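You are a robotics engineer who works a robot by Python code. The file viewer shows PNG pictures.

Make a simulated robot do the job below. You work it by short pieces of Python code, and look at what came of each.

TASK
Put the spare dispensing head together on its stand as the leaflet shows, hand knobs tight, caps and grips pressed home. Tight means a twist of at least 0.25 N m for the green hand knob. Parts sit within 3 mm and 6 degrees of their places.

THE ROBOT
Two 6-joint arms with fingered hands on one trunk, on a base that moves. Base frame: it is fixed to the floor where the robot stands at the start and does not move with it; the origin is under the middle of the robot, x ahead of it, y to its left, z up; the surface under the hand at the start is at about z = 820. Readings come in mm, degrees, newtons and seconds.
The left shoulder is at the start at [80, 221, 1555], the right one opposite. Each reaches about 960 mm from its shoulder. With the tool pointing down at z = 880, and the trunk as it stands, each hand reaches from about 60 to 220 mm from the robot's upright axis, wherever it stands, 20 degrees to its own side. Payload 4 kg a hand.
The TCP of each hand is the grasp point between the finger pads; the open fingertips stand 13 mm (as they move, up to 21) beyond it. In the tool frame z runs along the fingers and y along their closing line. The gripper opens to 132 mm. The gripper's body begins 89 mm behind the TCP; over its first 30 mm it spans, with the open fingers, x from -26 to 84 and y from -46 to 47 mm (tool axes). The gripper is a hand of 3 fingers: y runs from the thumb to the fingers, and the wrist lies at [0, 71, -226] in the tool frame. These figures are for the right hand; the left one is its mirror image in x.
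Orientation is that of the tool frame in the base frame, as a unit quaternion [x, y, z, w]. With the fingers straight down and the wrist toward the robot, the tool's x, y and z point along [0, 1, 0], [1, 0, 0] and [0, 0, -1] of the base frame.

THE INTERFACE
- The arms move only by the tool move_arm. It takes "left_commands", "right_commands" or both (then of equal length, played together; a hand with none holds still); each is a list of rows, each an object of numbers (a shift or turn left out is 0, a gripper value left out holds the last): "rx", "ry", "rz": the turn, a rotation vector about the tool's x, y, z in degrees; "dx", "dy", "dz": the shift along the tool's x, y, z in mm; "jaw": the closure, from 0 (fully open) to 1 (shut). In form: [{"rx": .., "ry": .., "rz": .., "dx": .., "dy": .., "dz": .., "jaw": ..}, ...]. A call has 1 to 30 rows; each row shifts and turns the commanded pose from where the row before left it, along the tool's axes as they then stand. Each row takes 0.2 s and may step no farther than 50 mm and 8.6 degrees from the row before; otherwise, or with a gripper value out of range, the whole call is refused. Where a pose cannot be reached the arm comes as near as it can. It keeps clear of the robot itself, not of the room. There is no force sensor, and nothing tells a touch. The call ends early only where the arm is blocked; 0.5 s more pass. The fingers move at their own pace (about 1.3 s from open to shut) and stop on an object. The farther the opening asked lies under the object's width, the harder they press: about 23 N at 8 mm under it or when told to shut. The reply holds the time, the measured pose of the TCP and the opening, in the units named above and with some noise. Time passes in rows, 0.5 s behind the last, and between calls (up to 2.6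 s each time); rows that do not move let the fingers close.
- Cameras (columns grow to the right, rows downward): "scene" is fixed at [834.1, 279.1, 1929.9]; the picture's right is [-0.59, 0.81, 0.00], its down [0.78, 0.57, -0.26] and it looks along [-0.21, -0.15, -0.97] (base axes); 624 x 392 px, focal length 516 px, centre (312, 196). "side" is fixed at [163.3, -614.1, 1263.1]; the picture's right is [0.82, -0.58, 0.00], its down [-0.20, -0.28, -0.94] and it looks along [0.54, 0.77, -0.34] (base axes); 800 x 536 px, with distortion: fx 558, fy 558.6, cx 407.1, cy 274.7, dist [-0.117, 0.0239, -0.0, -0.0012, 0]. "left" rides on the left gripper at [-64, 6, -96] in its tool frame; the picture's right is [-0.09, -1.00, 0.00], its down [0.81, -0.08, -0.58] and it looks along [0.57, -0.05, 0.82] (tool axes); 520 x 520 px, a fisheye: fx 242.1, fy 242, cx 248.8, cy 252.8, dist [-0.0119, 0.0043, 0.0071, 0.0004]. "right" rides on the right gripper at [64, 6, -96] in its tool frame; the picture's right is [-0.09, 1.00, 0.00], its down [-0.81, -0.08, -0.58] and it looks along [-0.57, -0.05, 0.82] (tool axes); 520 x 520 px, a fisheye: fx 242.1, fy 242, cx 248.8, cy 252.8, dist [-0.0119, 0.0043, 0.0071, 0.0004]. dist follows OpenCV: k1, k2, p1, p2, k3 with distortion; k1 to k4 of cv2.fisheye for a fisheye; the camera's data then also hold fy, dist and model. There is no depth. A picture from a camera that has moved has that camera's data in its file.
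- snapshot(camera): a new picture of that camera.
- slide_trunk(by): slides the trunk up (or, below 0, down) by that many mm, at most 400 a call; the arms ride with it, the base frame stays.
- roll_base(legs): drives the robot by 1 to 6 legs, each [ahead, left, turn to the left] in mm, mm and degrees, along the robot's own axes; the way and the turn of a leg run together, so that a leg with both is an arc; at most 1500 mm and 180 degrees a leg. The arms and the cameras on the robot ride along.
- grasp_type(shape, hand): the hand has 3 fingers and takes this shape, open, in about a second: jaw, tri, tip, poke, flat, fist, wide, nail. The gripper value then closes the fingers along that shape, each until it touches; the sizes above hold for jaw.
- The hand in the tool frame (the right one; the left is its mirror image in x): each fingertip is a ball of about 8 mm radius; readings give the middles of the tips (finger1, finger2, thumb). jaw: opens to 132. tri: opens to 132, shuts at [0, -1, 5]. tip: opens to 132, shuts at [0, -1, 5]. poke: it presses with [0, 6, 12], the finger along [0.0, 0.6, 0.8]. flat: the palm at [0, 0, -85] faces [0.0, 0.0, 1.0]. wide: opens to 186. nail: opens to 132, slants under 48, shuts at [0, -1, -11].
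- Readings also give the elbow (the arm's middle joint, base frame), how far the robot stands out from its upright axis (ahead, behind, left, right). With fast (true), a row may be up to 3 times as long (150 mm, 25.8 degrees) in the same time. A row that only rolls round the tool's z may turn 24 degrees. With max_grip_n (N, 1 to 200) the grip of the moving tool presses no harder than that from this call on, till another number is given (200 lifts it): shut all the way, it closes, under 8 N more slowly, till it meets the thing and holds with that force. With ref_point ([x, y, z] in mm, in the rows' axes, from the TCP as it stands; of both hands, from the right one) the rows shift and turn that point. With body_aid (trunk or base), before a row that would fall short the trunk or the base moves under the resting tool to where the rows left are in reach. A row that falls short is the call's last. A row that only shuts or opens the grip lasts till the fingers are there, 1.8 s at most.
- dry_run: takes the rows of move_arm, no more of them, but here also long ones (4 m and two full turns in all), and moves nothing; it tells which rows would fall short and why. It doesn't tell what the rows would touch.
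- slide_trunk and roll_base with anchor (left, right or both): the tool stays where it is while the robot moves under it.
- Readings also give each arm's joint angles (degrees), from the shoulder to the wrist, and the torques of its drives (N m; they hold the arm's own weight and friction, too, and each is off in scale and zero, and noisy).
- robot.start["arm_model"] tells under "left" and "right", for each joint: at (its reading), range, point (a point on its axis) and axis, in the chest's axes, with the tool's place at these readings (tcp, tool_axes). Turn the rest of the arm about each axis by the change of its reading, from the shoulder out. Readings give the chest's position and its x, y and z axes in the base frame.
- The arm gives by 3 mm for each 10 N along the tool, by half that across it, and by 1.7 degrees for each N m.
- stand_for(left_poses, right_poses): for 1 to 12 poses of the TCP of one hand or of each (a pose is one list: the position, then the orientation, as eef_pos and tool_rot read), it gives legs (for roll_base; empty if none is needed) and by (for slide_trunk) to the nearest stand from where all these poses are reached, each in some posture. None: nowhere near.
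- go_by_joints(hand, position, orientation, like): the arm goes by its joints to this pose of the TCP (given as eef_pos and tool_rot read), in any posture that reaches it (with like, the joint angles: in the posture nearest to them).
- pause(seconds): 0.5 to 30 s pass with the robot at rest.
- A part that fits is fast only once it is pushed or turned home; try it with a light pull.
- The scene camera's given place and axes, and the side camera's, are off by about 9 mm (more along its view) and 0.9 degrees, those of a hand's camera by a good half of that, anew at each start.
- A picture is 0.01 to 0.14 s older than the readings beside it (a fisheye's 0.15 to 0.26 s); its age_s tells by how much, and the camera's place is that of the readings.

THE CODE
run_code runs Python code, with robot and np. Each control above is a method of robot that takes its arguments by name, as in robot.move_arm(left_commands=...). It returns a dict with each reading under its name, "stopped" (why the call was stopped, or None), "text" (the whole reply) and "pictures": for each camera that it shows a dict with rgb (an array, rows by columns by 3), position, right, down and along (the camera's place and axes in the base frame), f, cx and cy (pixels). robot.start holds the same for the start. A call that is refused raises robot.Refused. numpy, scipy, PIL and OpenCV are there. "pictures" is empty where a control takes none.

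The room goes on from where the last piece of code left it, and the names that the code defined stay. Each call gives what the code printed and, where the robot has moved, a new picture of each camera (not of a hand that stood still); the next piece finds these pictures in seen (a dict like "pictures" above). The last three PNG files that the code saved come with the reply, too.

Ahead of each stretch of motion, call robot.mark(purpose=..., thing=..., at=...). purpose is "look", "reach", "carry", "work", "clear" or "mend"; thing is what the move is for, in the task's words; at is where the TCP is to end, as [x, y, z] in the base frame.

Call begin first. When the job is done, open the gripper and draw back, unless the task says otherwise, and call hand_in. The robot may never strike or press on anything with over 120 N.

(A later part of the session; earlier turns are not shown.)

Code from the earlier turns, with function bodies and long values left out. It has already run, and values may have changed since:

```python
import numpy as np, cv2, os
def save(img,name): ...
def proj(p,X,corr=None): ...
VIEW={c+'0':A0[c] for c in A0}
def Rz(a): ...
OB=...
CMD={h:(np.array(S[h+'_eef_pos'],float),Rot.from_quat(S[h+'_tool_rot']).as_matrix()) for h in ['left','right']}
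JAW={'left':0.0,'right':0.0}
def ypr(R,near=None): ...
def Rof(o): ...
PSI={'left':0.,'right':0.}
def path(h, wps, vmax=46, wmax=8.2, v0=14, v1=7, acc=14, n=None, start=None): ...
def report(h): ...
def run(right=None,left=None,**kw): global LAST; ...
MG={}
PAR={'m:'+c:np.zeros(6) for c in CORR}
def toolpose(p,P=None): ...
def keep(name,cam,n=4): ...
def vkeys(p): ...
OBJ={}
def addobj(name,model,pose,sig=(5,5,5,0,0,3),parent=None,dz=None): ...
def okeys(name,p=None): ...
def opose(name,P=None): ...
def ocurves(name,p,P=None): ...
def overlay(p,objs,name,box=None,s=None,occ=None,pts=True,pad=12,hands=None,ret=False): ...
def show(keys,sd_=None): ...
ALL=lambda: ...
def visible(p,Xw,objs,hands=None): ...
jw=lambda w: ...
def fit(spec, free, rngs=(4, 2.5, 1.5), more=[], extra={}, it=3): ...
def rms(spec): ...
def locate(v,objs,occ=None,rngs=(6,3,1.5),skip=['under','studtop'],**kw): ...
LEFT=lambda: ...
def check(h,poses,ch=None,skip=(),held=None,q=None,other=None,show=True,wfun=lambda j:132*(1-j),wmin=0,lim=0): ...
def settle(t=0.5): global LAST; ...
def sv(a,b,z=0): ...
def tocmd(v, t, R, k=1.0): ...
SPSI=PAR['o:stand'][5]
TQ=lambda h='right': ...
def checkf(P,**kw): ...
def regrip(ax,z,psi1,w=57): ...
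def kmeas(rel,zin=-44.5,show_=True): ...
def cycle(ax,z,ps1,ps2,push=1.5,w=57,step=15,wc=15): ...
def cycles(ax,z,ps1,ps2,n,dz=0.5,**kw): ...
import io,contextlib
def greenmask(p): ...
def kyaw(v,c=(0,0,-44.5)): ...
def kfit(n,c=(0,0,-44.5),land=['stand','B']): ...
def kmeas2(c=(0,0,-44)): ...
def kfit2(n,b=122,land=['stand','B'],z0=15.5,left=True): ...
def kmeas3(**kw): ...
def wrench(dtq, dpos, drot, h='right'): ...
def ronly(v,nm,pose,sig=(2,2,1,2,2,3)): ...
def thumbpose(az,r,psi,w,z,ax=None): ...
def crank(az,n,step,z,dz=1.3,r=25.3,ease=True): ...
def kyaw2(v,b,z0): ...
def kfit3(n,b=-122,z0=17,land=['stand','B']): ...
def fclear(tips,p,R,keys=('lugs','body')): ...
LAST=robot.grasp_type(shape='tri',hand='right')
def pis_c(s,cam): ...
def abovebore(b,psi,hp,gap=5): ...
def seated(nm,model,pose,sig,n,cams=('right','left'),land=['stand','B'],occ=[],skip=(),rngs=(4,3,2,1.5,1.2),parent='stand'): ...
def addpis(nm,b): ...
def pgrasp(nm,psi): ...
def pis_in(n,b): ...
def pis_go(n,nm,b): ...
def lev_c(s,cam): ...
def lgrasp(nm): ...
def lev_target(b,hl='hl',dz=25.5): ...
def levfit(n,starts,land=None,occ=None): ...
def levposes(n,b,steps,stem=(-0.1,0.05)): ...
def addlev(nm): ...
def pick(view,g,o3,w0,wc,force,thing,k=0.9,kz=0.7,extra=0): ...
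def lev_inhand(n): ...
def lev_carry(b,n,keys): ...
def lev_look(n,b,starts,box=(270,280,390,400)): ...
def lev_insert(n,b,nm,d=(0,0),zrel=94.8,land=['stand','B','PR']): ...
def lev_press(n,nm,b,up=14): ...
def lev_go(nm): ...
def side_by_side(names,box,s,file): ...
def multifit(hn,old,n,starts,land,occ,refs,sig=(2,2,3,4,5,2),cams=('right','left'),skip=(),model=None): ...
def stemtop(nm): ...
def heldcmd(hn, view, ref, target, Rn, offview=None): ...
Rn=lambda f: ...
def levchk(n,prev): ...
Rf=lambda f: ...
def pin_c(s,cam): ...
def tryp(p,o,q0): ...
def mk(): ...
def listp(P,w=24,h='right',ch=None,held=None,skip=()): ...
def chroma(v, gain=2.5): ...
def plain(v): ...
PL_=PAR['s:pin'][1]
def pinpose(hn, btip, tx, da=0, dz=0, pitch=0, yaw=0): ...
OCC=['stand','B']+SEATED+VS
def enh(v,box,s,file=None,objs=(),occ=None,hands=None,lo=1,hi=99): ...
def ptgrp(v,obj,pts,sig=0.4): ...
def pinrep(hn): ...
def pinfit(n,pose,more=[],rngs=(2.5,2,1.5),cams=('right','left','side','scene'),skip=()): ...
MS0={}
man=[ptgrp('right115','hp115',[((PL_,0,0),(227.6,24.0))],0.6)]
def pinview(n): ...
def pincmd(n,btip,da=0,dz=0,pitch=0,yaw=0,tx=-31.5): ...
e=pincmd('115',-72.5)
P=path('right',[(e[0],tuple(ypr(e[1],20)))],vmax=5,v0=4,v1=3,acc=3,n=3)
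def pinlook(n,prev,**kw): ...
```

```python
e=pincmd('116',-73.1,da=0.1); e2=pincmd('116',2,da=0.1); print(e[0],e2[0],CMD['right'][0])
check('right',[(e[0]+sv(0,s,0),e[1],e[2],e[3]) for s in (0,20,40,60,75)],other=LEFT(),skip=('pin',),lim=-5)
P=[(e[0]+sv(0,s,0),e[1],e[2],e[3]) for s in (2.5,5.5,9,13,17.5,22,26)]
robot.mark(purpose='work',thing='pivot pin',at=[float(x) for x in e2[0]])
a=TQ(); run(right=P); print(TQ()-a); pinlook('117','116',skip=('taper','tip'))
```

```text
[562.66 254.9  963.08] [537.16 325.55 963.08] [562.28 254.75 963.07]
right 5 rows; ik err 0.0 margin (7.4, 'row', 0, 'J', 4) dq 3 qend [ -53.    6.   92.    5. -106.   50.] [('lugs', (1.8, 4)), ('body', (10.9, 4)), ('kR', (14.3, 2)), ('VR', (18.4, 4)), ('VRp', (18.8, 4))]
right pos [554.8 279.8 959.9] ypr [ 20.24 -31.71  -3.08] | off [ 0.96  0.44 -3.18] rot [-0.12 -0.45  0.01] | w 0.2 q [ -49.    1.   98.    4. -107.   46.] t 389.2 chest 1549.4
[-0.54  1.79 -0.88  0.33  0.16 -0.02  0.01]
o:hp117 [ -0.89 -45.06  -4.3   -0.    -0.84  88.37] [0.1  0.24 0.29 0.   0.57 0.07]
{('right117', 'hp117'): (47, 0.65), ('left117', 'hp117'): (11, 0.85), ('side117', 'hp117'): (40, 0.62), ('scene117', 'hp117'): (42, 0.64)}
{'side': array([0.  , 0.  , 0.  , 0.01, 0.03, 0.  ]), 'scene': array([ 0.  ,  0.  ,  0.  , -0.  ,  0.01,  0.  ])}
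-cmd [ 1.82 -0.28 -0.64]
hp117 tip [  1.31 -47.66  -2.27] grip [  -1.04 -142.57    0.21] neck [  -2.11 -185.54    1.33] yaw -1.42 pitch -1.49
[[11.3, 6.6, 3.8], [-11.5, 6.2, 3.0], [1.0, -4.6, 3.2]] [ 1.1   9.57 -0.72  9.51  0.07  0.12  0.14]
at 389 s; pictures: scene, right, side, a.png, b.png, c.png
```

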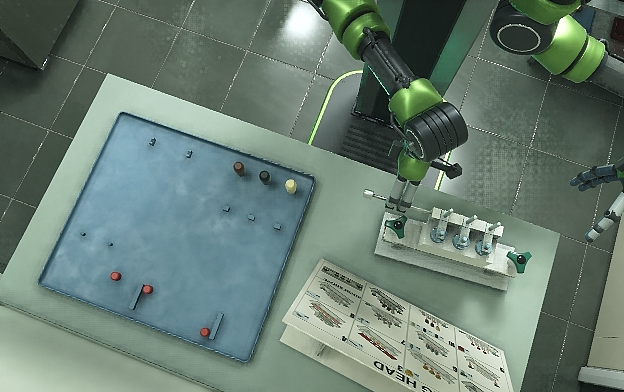

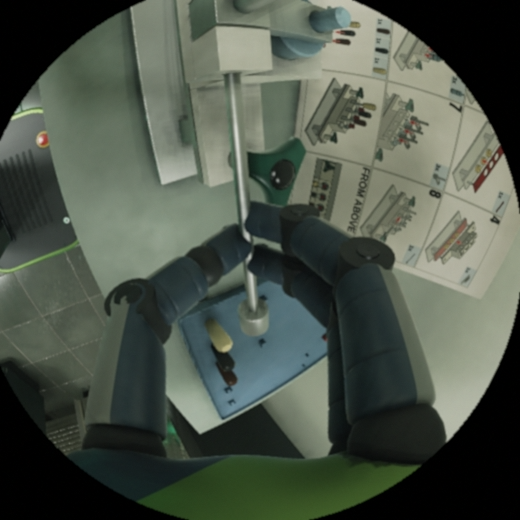

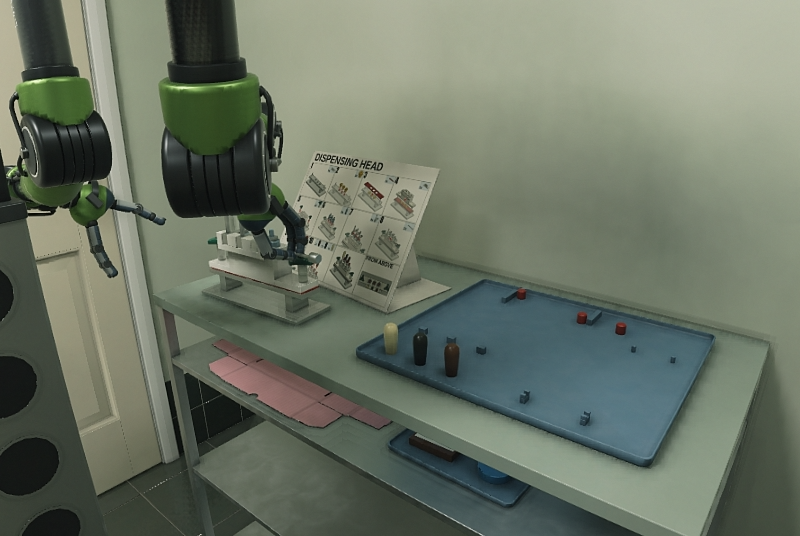

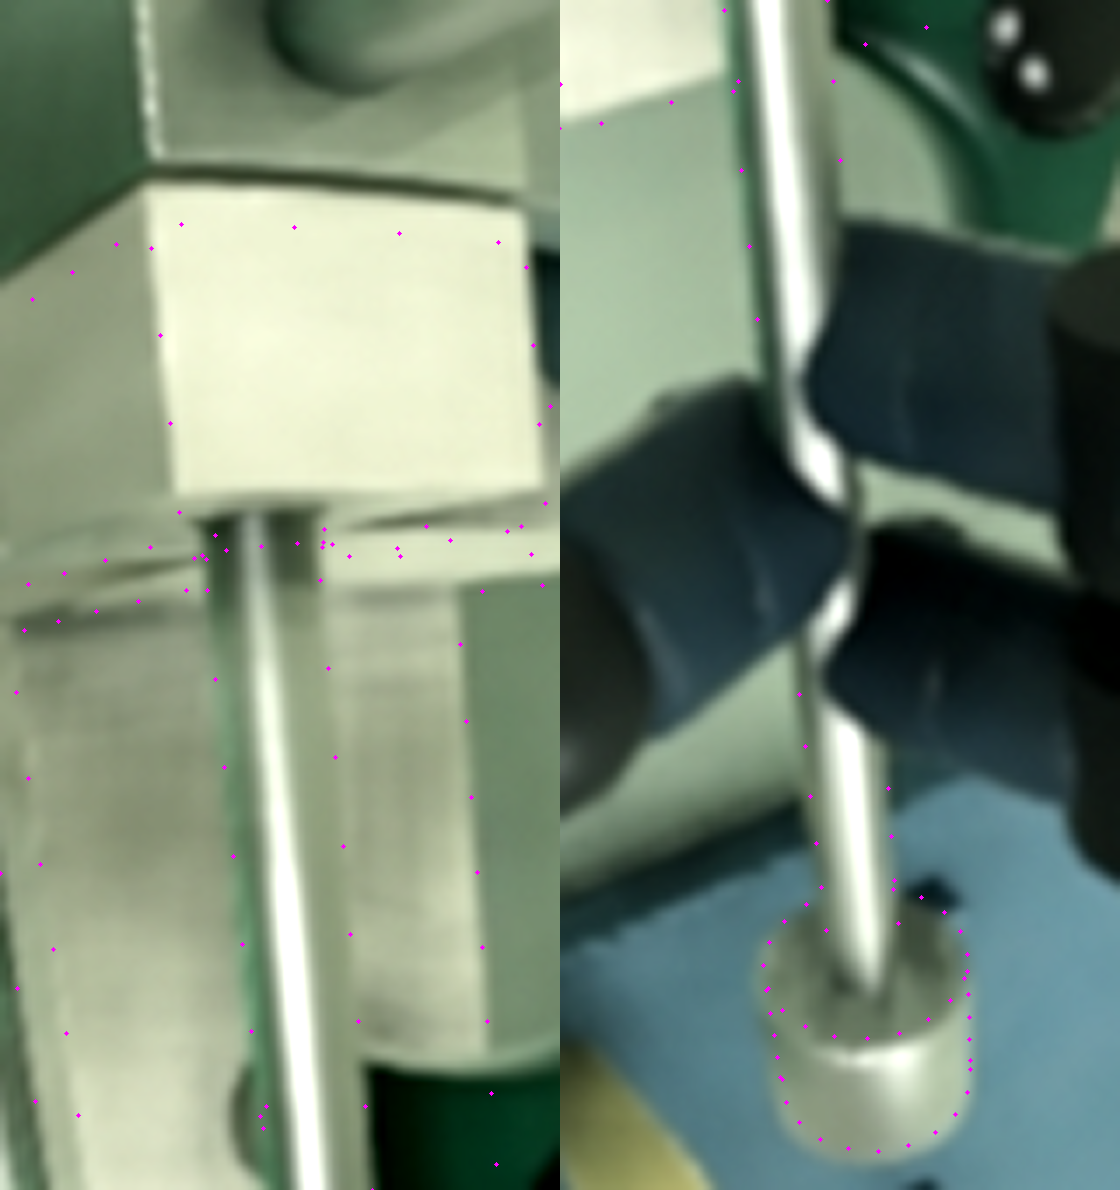

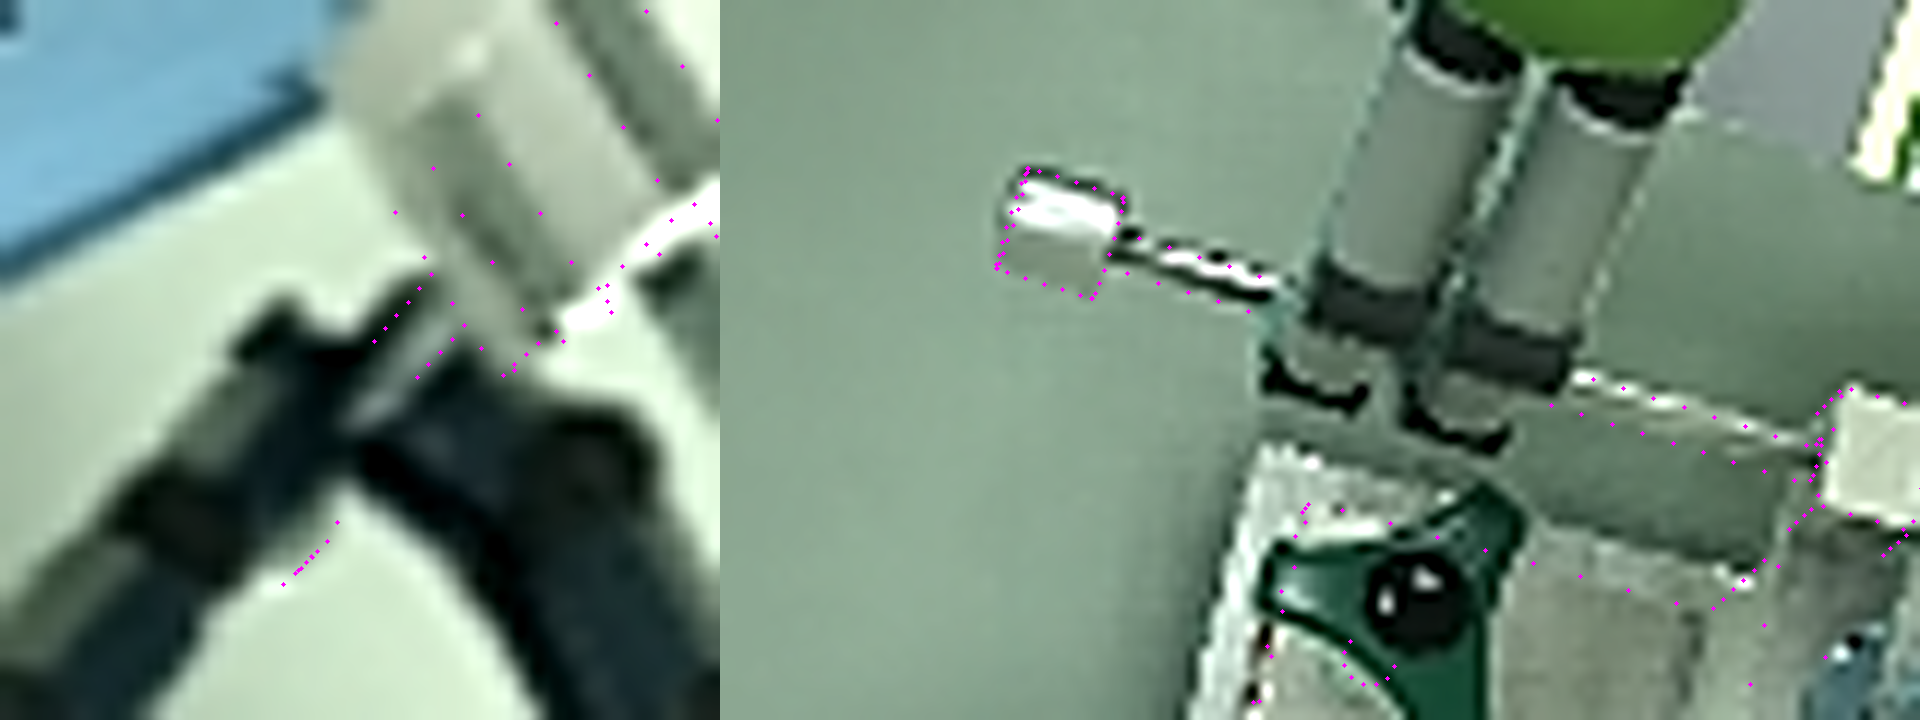

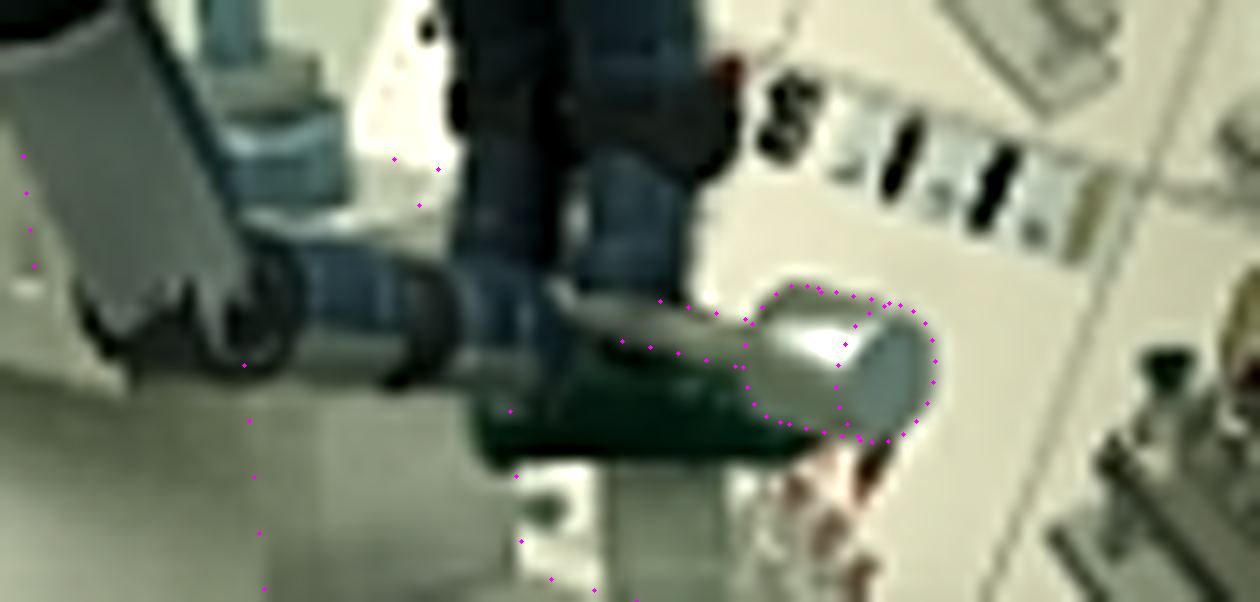

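```python
settle(); pinlook('118','117',skip=('taper','tip')); report('right')
```

```text
o:hp118 [ -1.05 -45.03  -2.76  -0.     0.35  88.33] [0.09 0.22 0.2  0.   0.5  0.07]
{('right118', 'hp118'): (64, 0.61), ('left118', 'hp118'): (10, 0.77), ('side118', 'hp118'): (41, 0.61), ('scene118', 'hp118'): (42, 0.7)}
{'side': array([0.  , 0.  , 0.  , 0.01, 0.02, 0.  ]), 'scene': array([ 0.,  0.,  0., -0.,  0.,  0.])}
-cmd [ 2.35 -0.21 -1.73]
hp118 tip [  2.39 -47.79  -4.38] grip [  -0.98 -142.62   -0.41] neck [  -2.5  -185.55    1.39] yaw -2.03 pitch -2.40
[[11.3, 6.6, 3.8], [-11.5, 6.2, 3.0], [1.0, -4.6, 3.2]] [ 1.81  9.1  -0.25  9.63 -0.02  0.07  0.12]
right pos [554.8 279.9 960. ] ypr [ 20.24 -31.71  -3.08] | off [ 0.96  0.54 -3.08] rot [-0.12 -0.45  0.01] | w 0.2 q [ -49.    1.   98.    4. -107.   45.] t 389.7 chest 1549.4
at 390 s; pictures: scene, side, a.png, b.png, c.png
```

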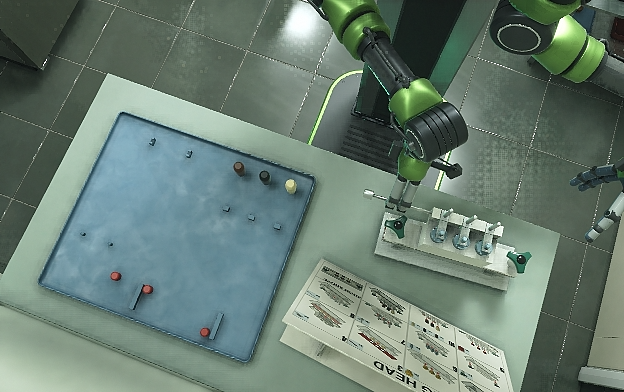

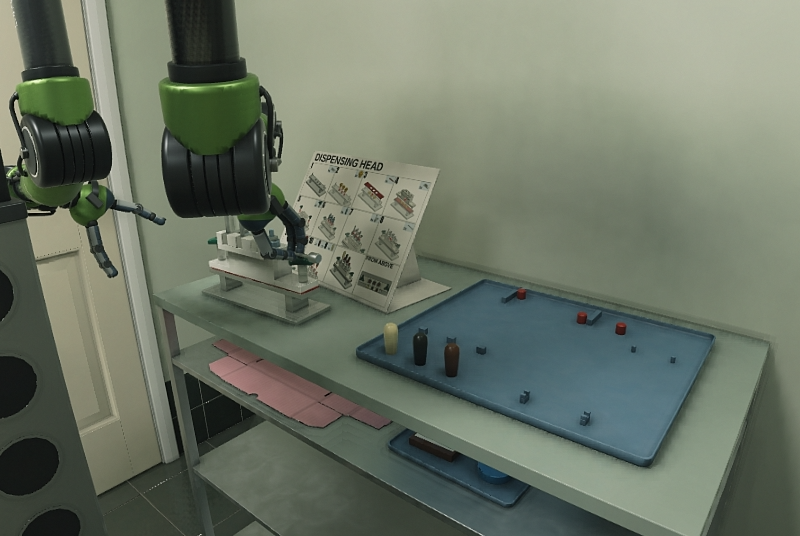

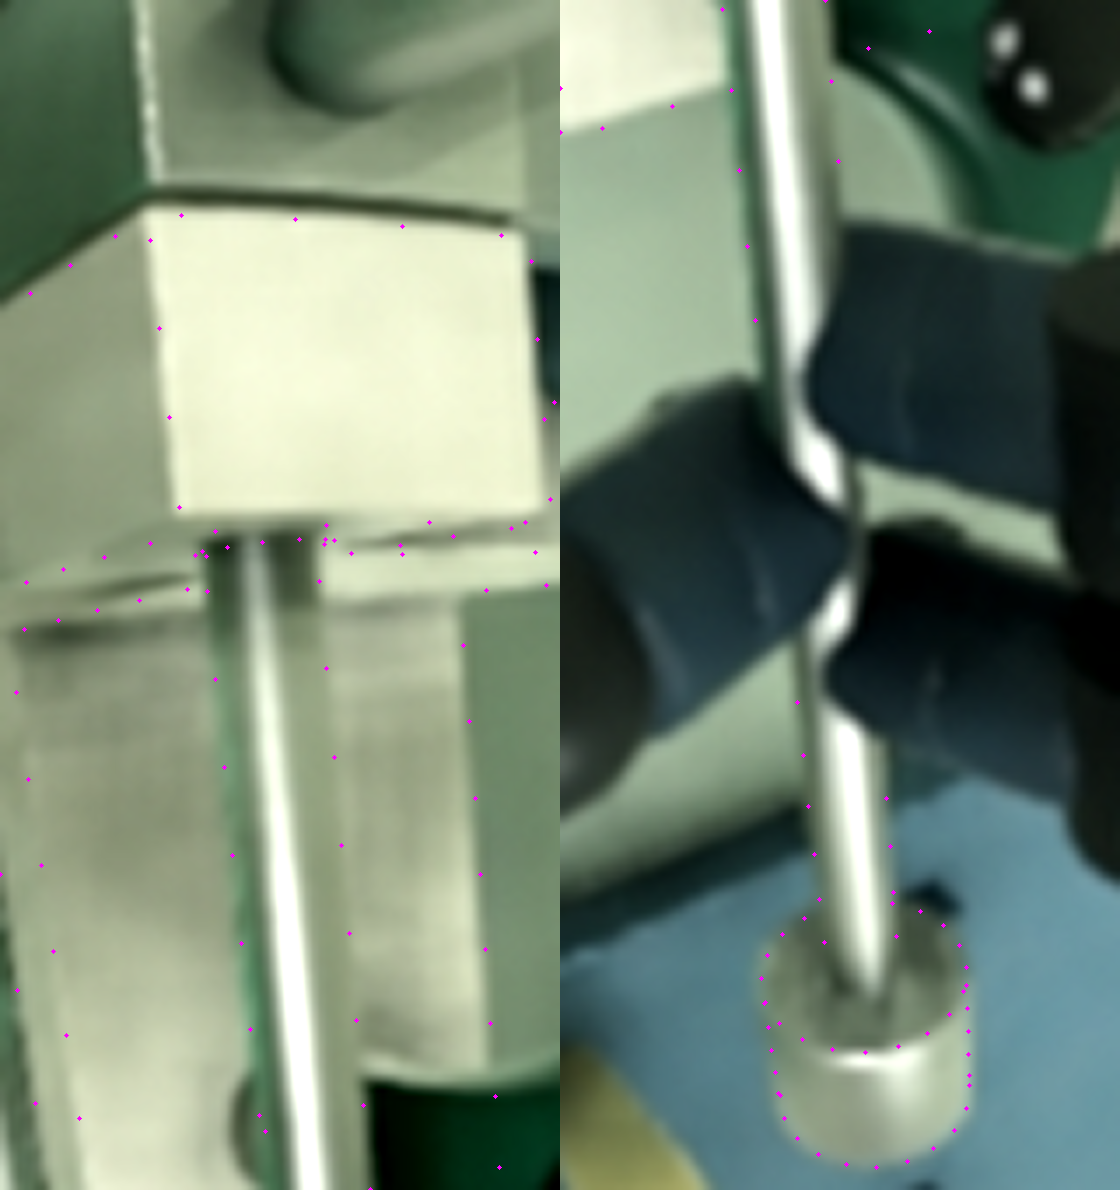

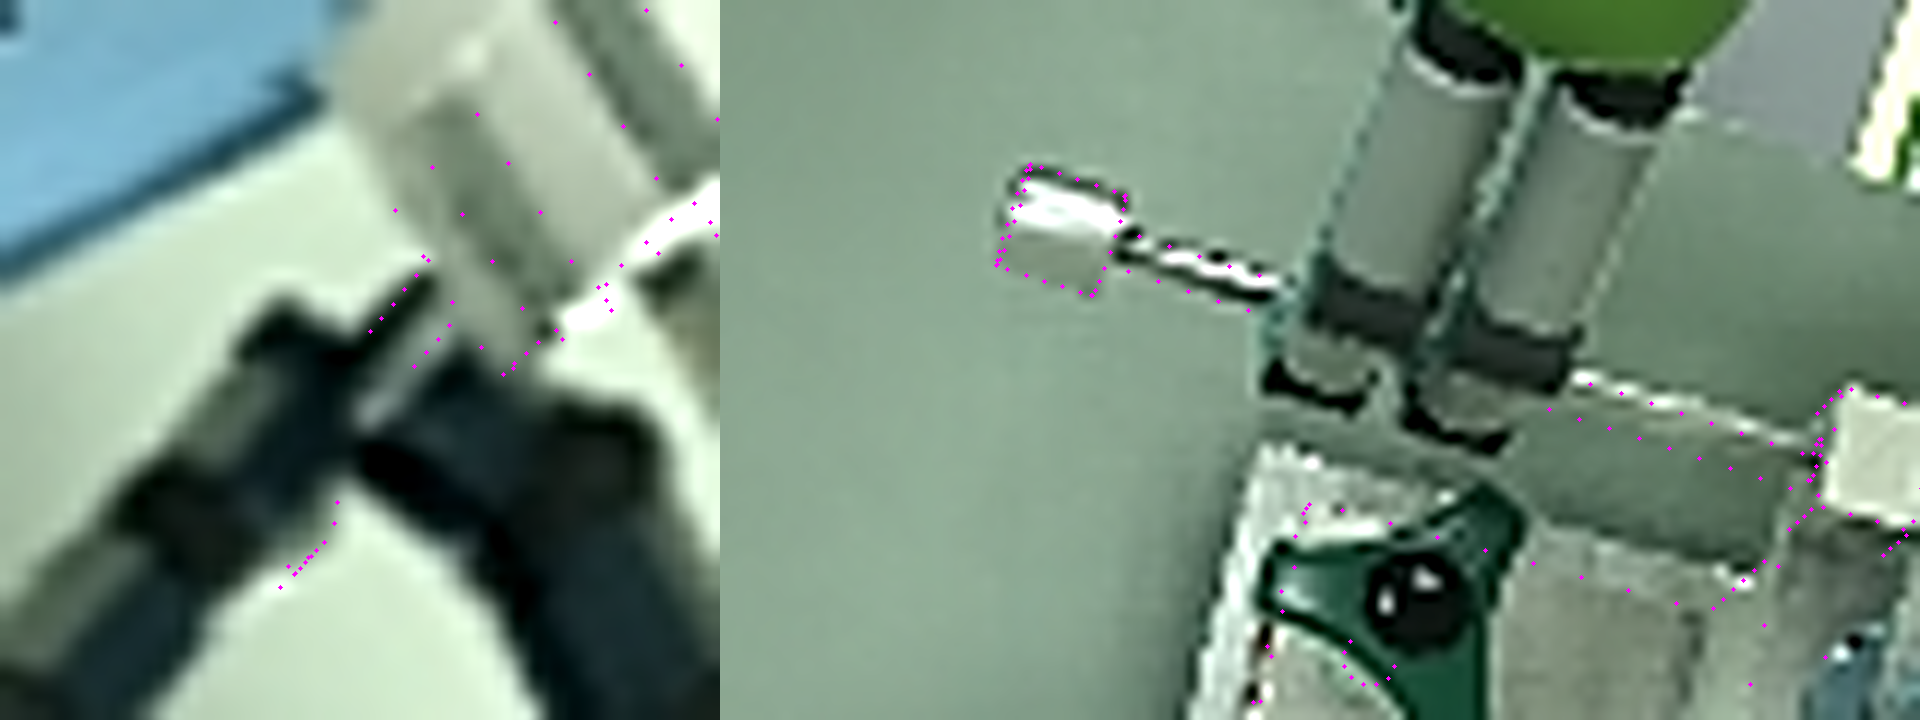

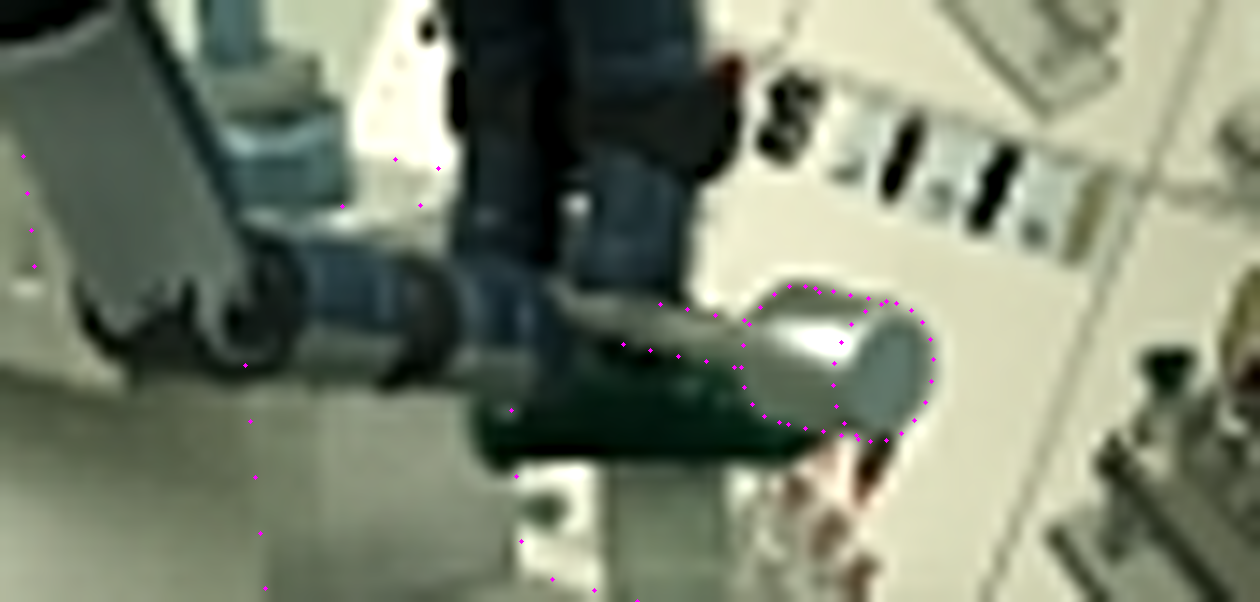

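```python
p0,R=CMD['right']; j=JAW['right']; ps=PSI['right']
P=[(p0+sv(1.2*f,s,0)+[0,0,-0.6*f],R,j,ps) for f,s in ((.6,3.5),(1,8),(1,13),(1,19),(1,26),(1,33),(1,39),(1,44),(1,47))]
a=TQ(); run(right=P); print(TQ()-a,LAST['right_fingertips'])
for cam in ('right','left','side','scene'): keep(cam+'119',cam,6)
pinfit('119',[-1,-45,-4,0,-2,89],rngs=(4,3,2,1.5),skip=('taper','tip'),cams=('right','side','scene'))
overlay(VIEW['right119'],['hp119','B'],'/tmp/c.png',box=(170,60,330,360),occ=OCC+['hp119'])
enh('left119',(260,280,380,400),8,'/tmp/a.png')
```

```text
right pos [541.6 322.9 958. ] ypr [ 20.24 -31.71  -3.08] | off [ 2.57 -1.09 -4.48] rot [-0.12 -0.45  0.01] | w 0.2 q [ -53.    6.   92.    4. -105.   50.] t 392.1 chest 1548.9
[-1.88  3.21  0.1   2.16  0.17  0.    0.04] [[12.1, 4.0, 2.5], [-11.4, 4.2, 3.1], [0.6, -4.7, 3.1]]
o:hp119 [ -1.16 -44.09  -2.14   0.    -0.33  89.6 ] [0.1  0.28 0.34 0.   1.48 0.4 ]
{('right119', 'hp119'): (28, 0.87), ('side119', 'hp119'): (41, 0.68), ('scene119', 'hp119'): (40, 0.74)}
{'side': array([0.  , 0.  , 0.  , 0.01, 0.02, 0.  ]), 'scene': array([ 0.  ,  0.  ,  0.  , -0.01,  0.01,  0.  ])}
-cmd [ 3.62 -1.57 -2.94]
hp119 tip [ 0.09 -1.44 -5.75] grip [ -0.53 -96.33  -1.87] neck [  -0.8  -139.3    -0.12] yaw -0.37 pitch -2.34
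/tmp/c.png right119 box [170, 60, 330, 360] s 3
at 392 s; pictures: scene, right, side, c.png, a.png
```

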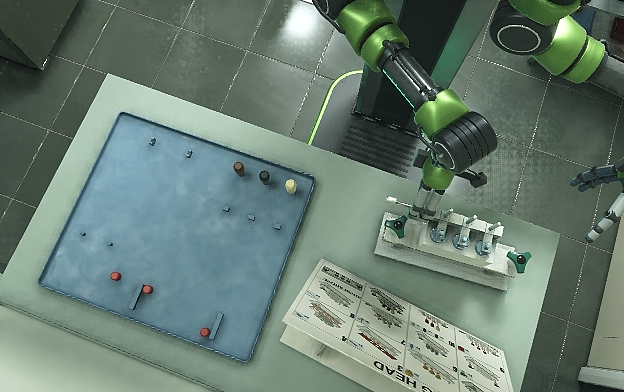

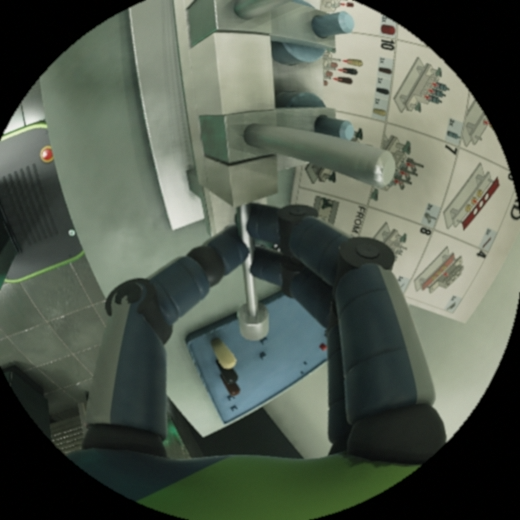

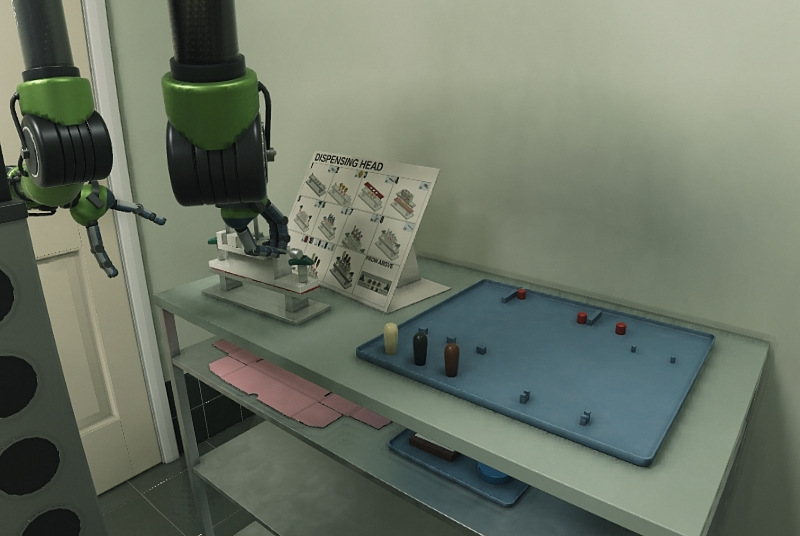

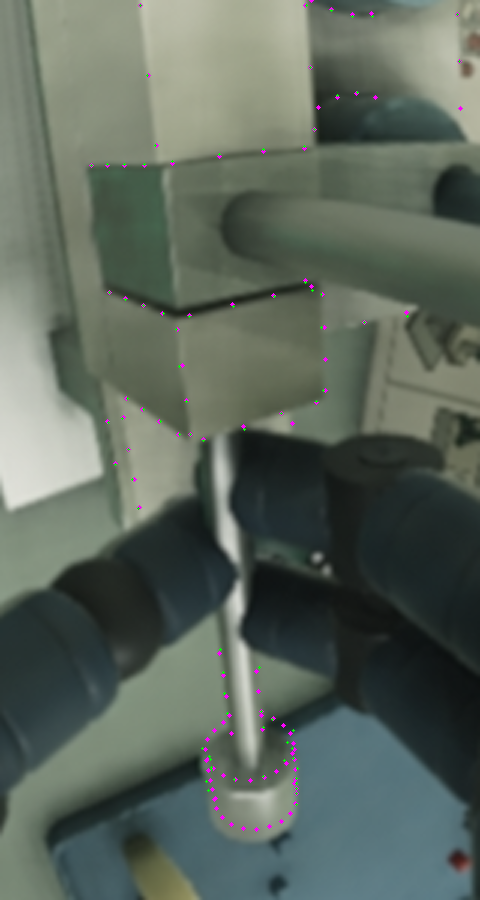

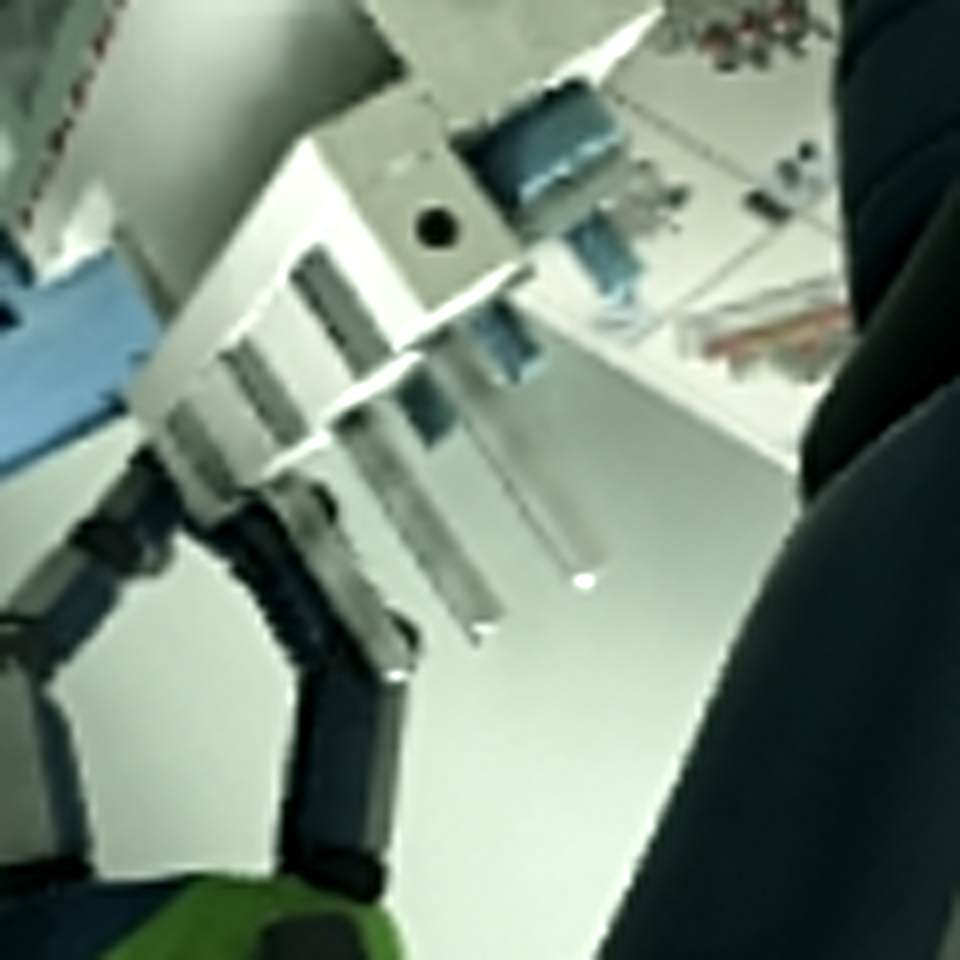

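```python
tb,Rb=opose('B'); HAX=lambda b: tb+Rb@np.array([35.96,-b,81.02])
p0,R=CMD['right']; ps=PSI['right']; off=np.array([2.7,-0.6,-1.8]); Ra=toolpose(VIEW['right118'])[1]
WP=26; f1=np.array([12,WP/2+8.3,4.8])
pushc=lambda bface: HAX(bface-8)-Ra@f1-off
OB['pin']=('b',HAX(-149),Rz(SPSI),np.array([9,10,9.])); OB['pinr']=('b',HAX(-104),Rz(SPSI),np.array([3,36,3.]))
back=HAX(-183)-Ra@np.array([0,0,4.8])-off
P=[(p0,R,jw(WP),ps)]+path('right',[(p0*.5+back*.5,None,jw(WP)),(back+sv(0,2,0),None,jw(WP)),(pushc(-165)*.5+back*.5+sv(0,-2,0),None,jw(WP)),(pushc(-164),None,jw(WP))],vmax=24,v0=10,v1=6,acc=10,start=(p0,R,jw(WP),ps))
for p,R_,j_,_ in P:
    print((Rz(SPSI).T@(p+off-HAX(0))).round(1),fclear([[12,WP/2+8.3,4.8],[-12,WP/2+8.3,4.8],[0,-WP/2-8.5,3.8]],p+off,Ra,['pin','pinr','kR','lugs','VRp']))
check('right',P,other=LEFT(),skip=('pin','pinr'),lim=-5)
check('right',[(pushc(b),R,jw(WP),ps) for b in (-160,-140,-120,-100,-86)],other=LEFT(),skip=('pin','pinr'),lim=-5)
```

```text
[ -1.3 -93.9   1.3] {'pin': 26.6, 'pinr': 8.9, 'kR': 19.2, 'lugs': 8.5, 'VRp': 22.9}
[  -1.5 -108.8    1.7] {'pin': 12.8, 'pinr': 8.8, 'kR': 18.8, 'lugs': 21.8, 'VRp': 37.2}
[  -1.8 -131.8    2.5] {'pin': 1.6, 'pinr': 8.8, 'kR': 19.1, 'lugs': 43.9, 'VRp': 59.7}
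[  -1.2 -155.6    3.3] {'pin': 0.6, 'pinr': 10.0, 'kR': 20.0, 'lugs': 67.6, 'VRp': 83.4}
[  -1.7 -178.1    4.1] {'pin': 4.1, 'pinr': 23.2, 'kR': 27.8, 'lugs': 89.9, 'VRp': 105.8}
[ -12.7 -185.9   -1.9] {'pin': 6.1, 'pinr': 25.9, 'kR': 32.1, 'lugs': 96.6, 'VRp': 112.9}
[ -20.7 -184.2   -6.5] {'pin': 4.0, 'pinr': 23.4, 'kR': 32.1, 'lugs': 94.5, 'VRp': 111.5}
right 7 rows; ik err 0.0 margin (6.8, 'row', 4, 'J', 4) dq 3 qend [ -45.   -5.  104.    4. -106.   42.] [('lugs', (6.0, 0)), ('body', (15.4, 0)), ('PR', (19.0, 0)), ('kR', (20.5, 0)), ('VR', (20.8, 0))]
right 5 rows; ik err 0.0 margin (8.5, 'row', 0, 'J', 4) dq 2 qend [ -54.    3.   95.    5. -105.   51.] [('kR', (15.5, 2)), ('lugs', (15.5, 4)), ('body', (22.9, 4)), ('VR', (32.2, 4)), ('VRp', (32.9, 4))]
at 392 s; pictures: none, as the robot has not moved
```

```python
WP=30; f1=np.array([12,WP/2+8.3,4.8]); back=back+sv(0.8,0,0)
P=[(p0,R,jw(WP),ps)]+path('right',[(p0*.5+back*.5+sv(0.6,0,0),None,jw(WP)),(back+sv(0,2,0),None,jw(WP)),(pushc(-165)*.5+back*.5+sv(0,-2,0),None,jw(WP)),(pushc(-163),None,jw(WP))],vmax=24,v0=8,v1=6,acc=10,start=(p0,R,jw(WP),ps))
robot.mark(purpose='reach',thing='pivot pin',at=[float(x) for x in P[-1][0]])
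run(right=P); settle(); print(LAST['right_fingertips'],TQ())
for cam in ('right','left','side','scene'): keep(cam+'120',cam,6)
def pinin(n,b0,cams=('right','side','scene')):
    addobj('PIN','pin',[-35.82,b0,84.59,0,0,90],(.3,4,.3,1e-3,.1,.1),'stand'); sp=[]; free=['o:PIN']; ex={}; occ=OCC+['PIN']
    for c in cams:
        v=c+n; hands=[VIEW['right'+n]] if c!='left' else [VIEW[v],VIEW['right'+n]]
        if c in MG: free.append('v:'+v); ex['v:'+v]=(np.zeros(6),np.array([1.5,1.5,1.5,.15,.15,.15]))
        else: free.append('m:'+c); ex['m:'+c]=(MS0[c],np.array([0,0,0,.1,.1,0]))
        sp+=[(v,o,dict(occ=occ,hands=hands,skip=('under','studtop'))) for o in ('stand','B')]+[(v,'PIN',dict(occ=occ,hands=hands,thr=1.5,skip=('taper','tip')+(('rod',) if c not in MG else ())))]
    G,sd_=fit(sp,free,(4,3,2,1.5),extra=ex); show(['o:PIN'],sd_); rms([s for s in sp if s[1]=='PIN'])
    t,R=toolpose(VIEW['right'+n]); print('-cmd',t-VIEW['right'+n]['cmd'][0],'finger1',Rz(SPSI).T@(t+R@VIEW['right'+n]['tips'][0]-HAX(0)))
pinin('120',-139.3)
overlay(VIEW['right120'],['PIN','B'],'/tmp/c.png',box=(120,20,330,300),occ=OCC+['PIN'])
enh('side120',(255,232,345,275),12,'/tmp/a.png',objs=['PIN','B'],occ=OCC+['PIN'],hands=[VIEW['right120']]);
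```

```text
right pos [551.1 234.1 952.6] ypr [ 20.34 -31.76  -2.94] | off [ 1.6   1.29 -1.11] rot [ 0.01 -0.44  0.15] | w 30.4 q [ -46.   -6.  104.    4. -106.   42.] t 395.3 chest 1548.8
[[12.6, 23.4, 5.3], [-11.8, 22.4, 4.9], [0.2, -24.9, 4.0]] [ 1.22  6.83 -0.35  8.17  0.01  0.05  0.27]
o:PIN [ -35.71 -140.53   84.55    0.     -0.06   89.93] [0.2  0.22 0.23 0.   0.1  0.1 ]
{('right120', 'PIN'): (34, 0.94), ('side120', 'PIN'): (20, 0.93), ('scene120', 'PIN'): (35, 0.84)}
-cmd [ 2.71 -0.97 -0.83] finger1 [   0.21 -170.67    0.66]
/tmp/c.png right120 box [120, 20, 330, 300] s 3
at 396 s; pictures: scene, right, side, c.png, a.png
```

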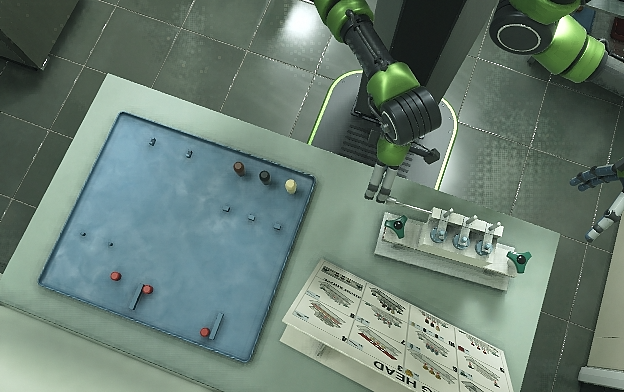

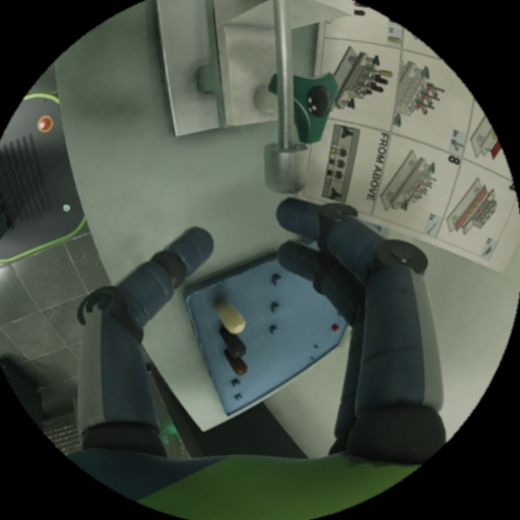

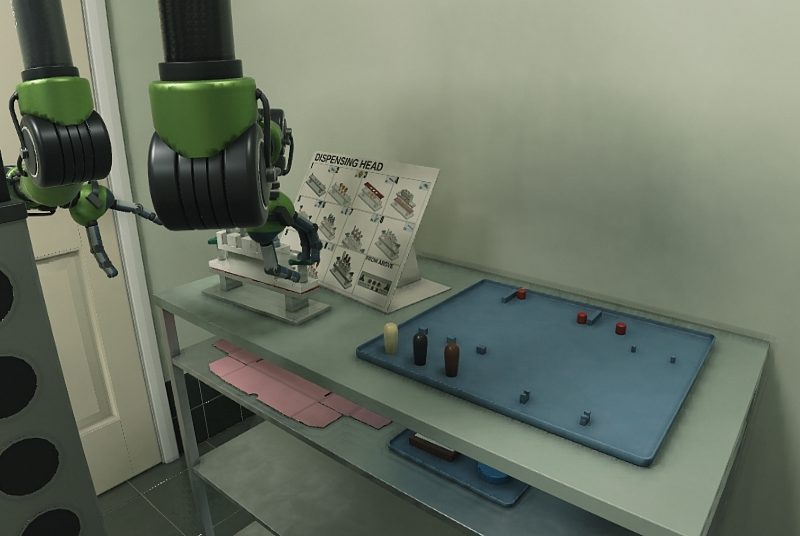

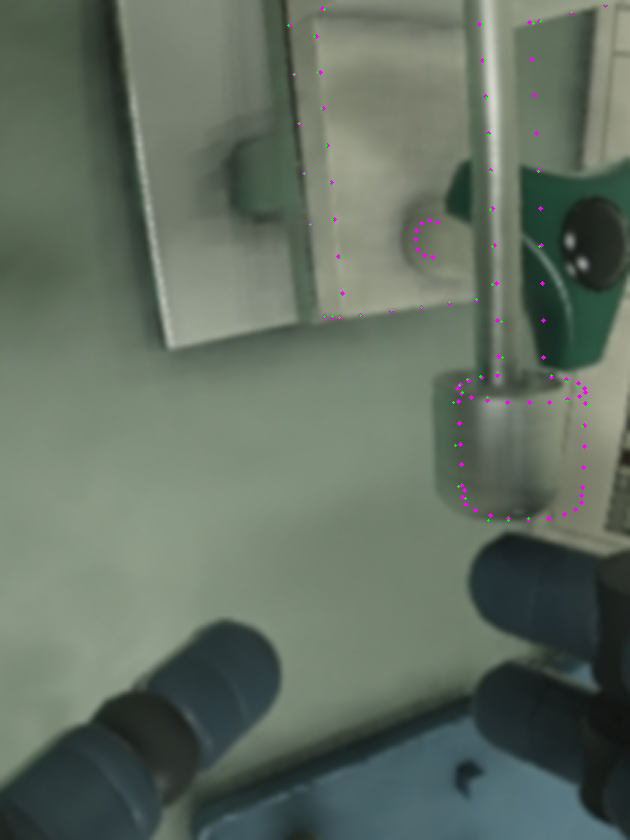

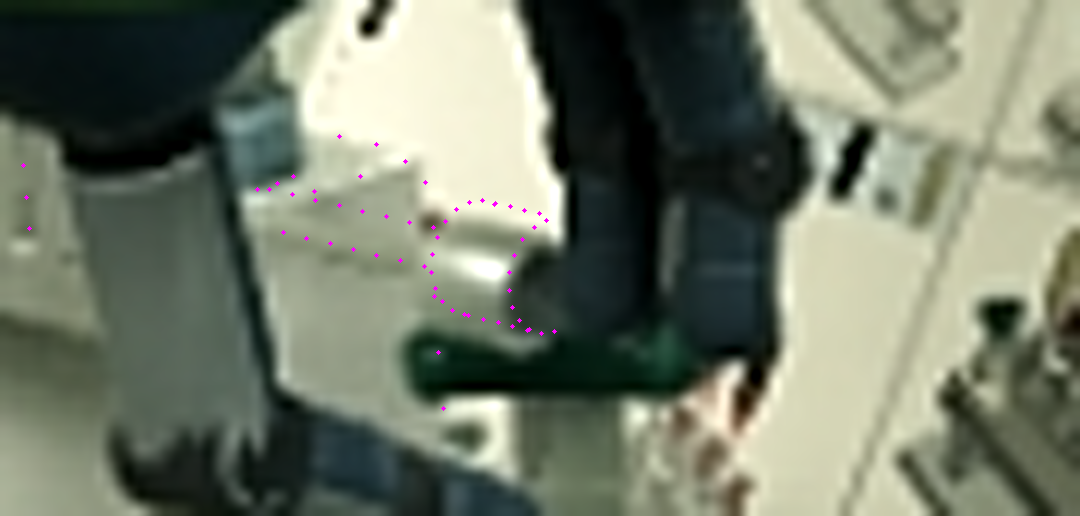

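```python
t,Ra=toolpose(VIEW['right120']); off=t-CMD['right'][0]; f1=VIEW['right120']['tips'][0]; R=CMD['right'][1]; j=JAW['right']
pushc=lambda bface,dz=0: HAX(bface-8)+[0,0,dz]-Ra@f1-off
robot.mark(purpose='work',thing='pivot pin',at=[float(x) for x in pushc(-85.5)])
a=TQ(); run(right=[(pushc(b,dz),R,j,ps) for b,dz in ((-159.5,-.6),(-155,-1.2),(-150,-1.2),(-144.5,-1),(-138,-.8),(-131,-.6),(-124.5,-.5),(-119.5,-.5),(-116.5,-.5),(-114,-.5))]); d=TQ()-a; print(d)
for cam in ('right','left','side','scene'): keep(cam+'121',cam,4)
pinin('121',-96.5)
overlay(VIEW['right121'],['PIN','B'],'/tmp/c.png',box=(150,20,360,300),occ=OCC+['PIN'])
```

```text
right pos [533.5 279.3 951.3] ypr [ 20.34 -31.76  -2.94] | off [ 0.66  0.76 -1.25] rot [ 0.01 -0.44  0.15] | w 30.5 q [ -51.   -1.   98.    4. -105.   48.] t 398.3 chest 1548.8
[-0.04  1.24  0.4   0.21 -0.04  0.13 -0.08]
o:PIN [-35.29 -95.91  84.84   0.    -0.02  89.98] [0.18 0.18 0.2  0.   0.1  0.1 ]
{('right121', 'PIN'): (24, 0.62), ('side121', 'PIN'): (27, 0.96), ('scene121', 'PIN'): (26, 0.64)}
-cmd [ 3.22 -0.05 -2.26] finger1 [   0.86 -121.3    -2.02]
/tmp/c.png right121 box [150, 20, 360, 300] s 3
at 398 s; pictures: scene, right, side, c.png
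```

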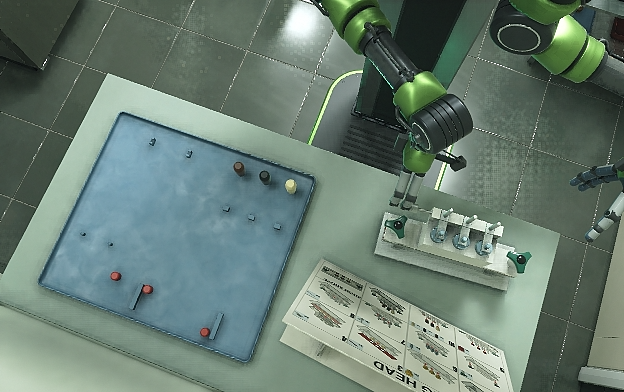

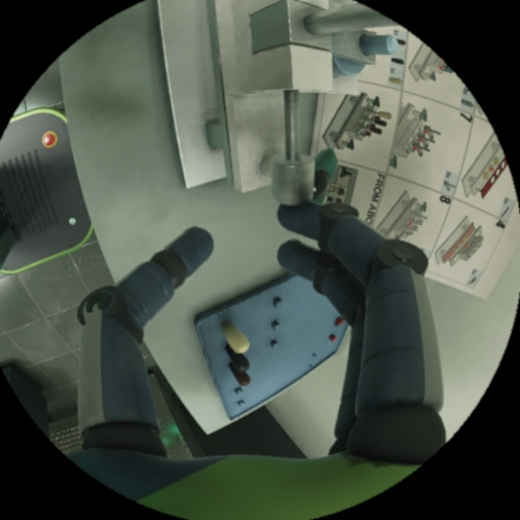

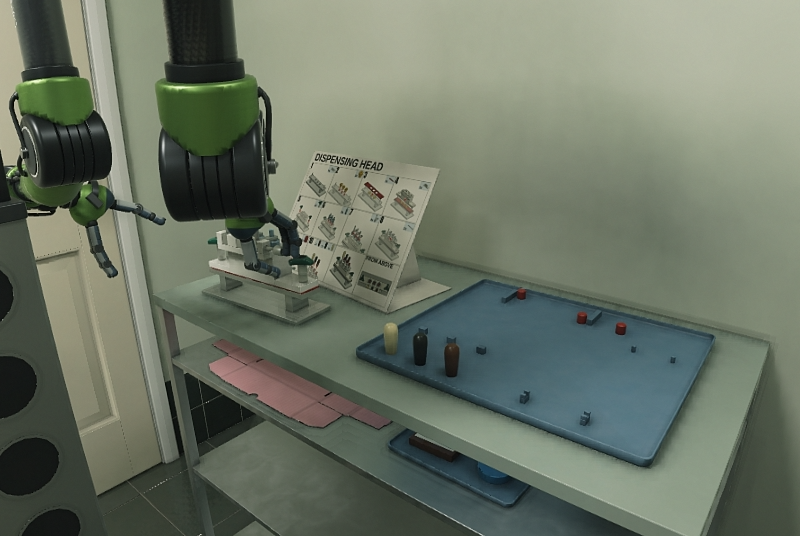

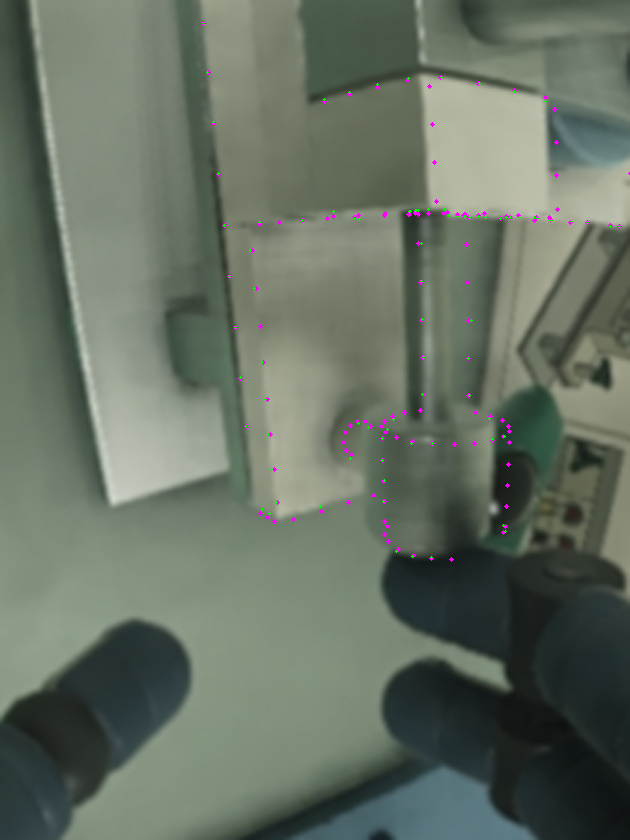

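```python
a=TQ(); run(right=[(pushc(b,0),R,j,ps) for b in (-110,-105,-100,-95.5,-92,-89.5,-88)]); d=TQ()-a; print(d); settle()
for cam in ('right','left','side','scene'): keep(cam+'122',cam,6)
with contextlib.redirect_stdout(io.StringIO()): locate('right122',['stand','B'],occ=OCC,rngs=(8,5,3))
pinin('122',-70); print(TQ())
overlay(VIEW['right122'],['PIN','B'],'/tmp/c.png',box=(170,40,380,280),occ=OCC+['PIN'])
enh('left122',(290,285,350,345),14,'/tmp/a.png',objs=['PIN','B'],occ=OCC+['PIN'],hands=[VIEW['left122'],VIEW['right122']]);
```

```text
right pos [524.3 303.6 952.1] ypr [ 20.34 -31.76  -2.94] | off [ 0.28  0.6  -0.95] rot [ 0.01 -0.44  0.15] | w 29.5 q [ -54.    2.   95.    5. -104.   51.] t 400.3 chest 1548.8
[-0.3   1.28 -1.22  0.8   0.11 -0.16 -0.06]
o:PIN [-36.3  -69.5   84.23   0.     0.    90.  ] [0.18 0.12 0.17 0.   0.1  0.1 ]
{('right122', 'PIN'): (25, 0.84), ('side122', 'PIN'): (27, 0.46), ('scene122', 'PIN'): (25, 0.85)}
-cmd [ 2.19 -0.63 -0.84] finger1 [ -0.73 -95.69  -0.17]
[ 1.04  8.68 -0.22  8.91 -0.01  0.09  0.17]
/tmp/c.png right122 box [170, 40, 380, 280] s 4
at 401 s; pictures: scene, right, side, c.png, a.png
```

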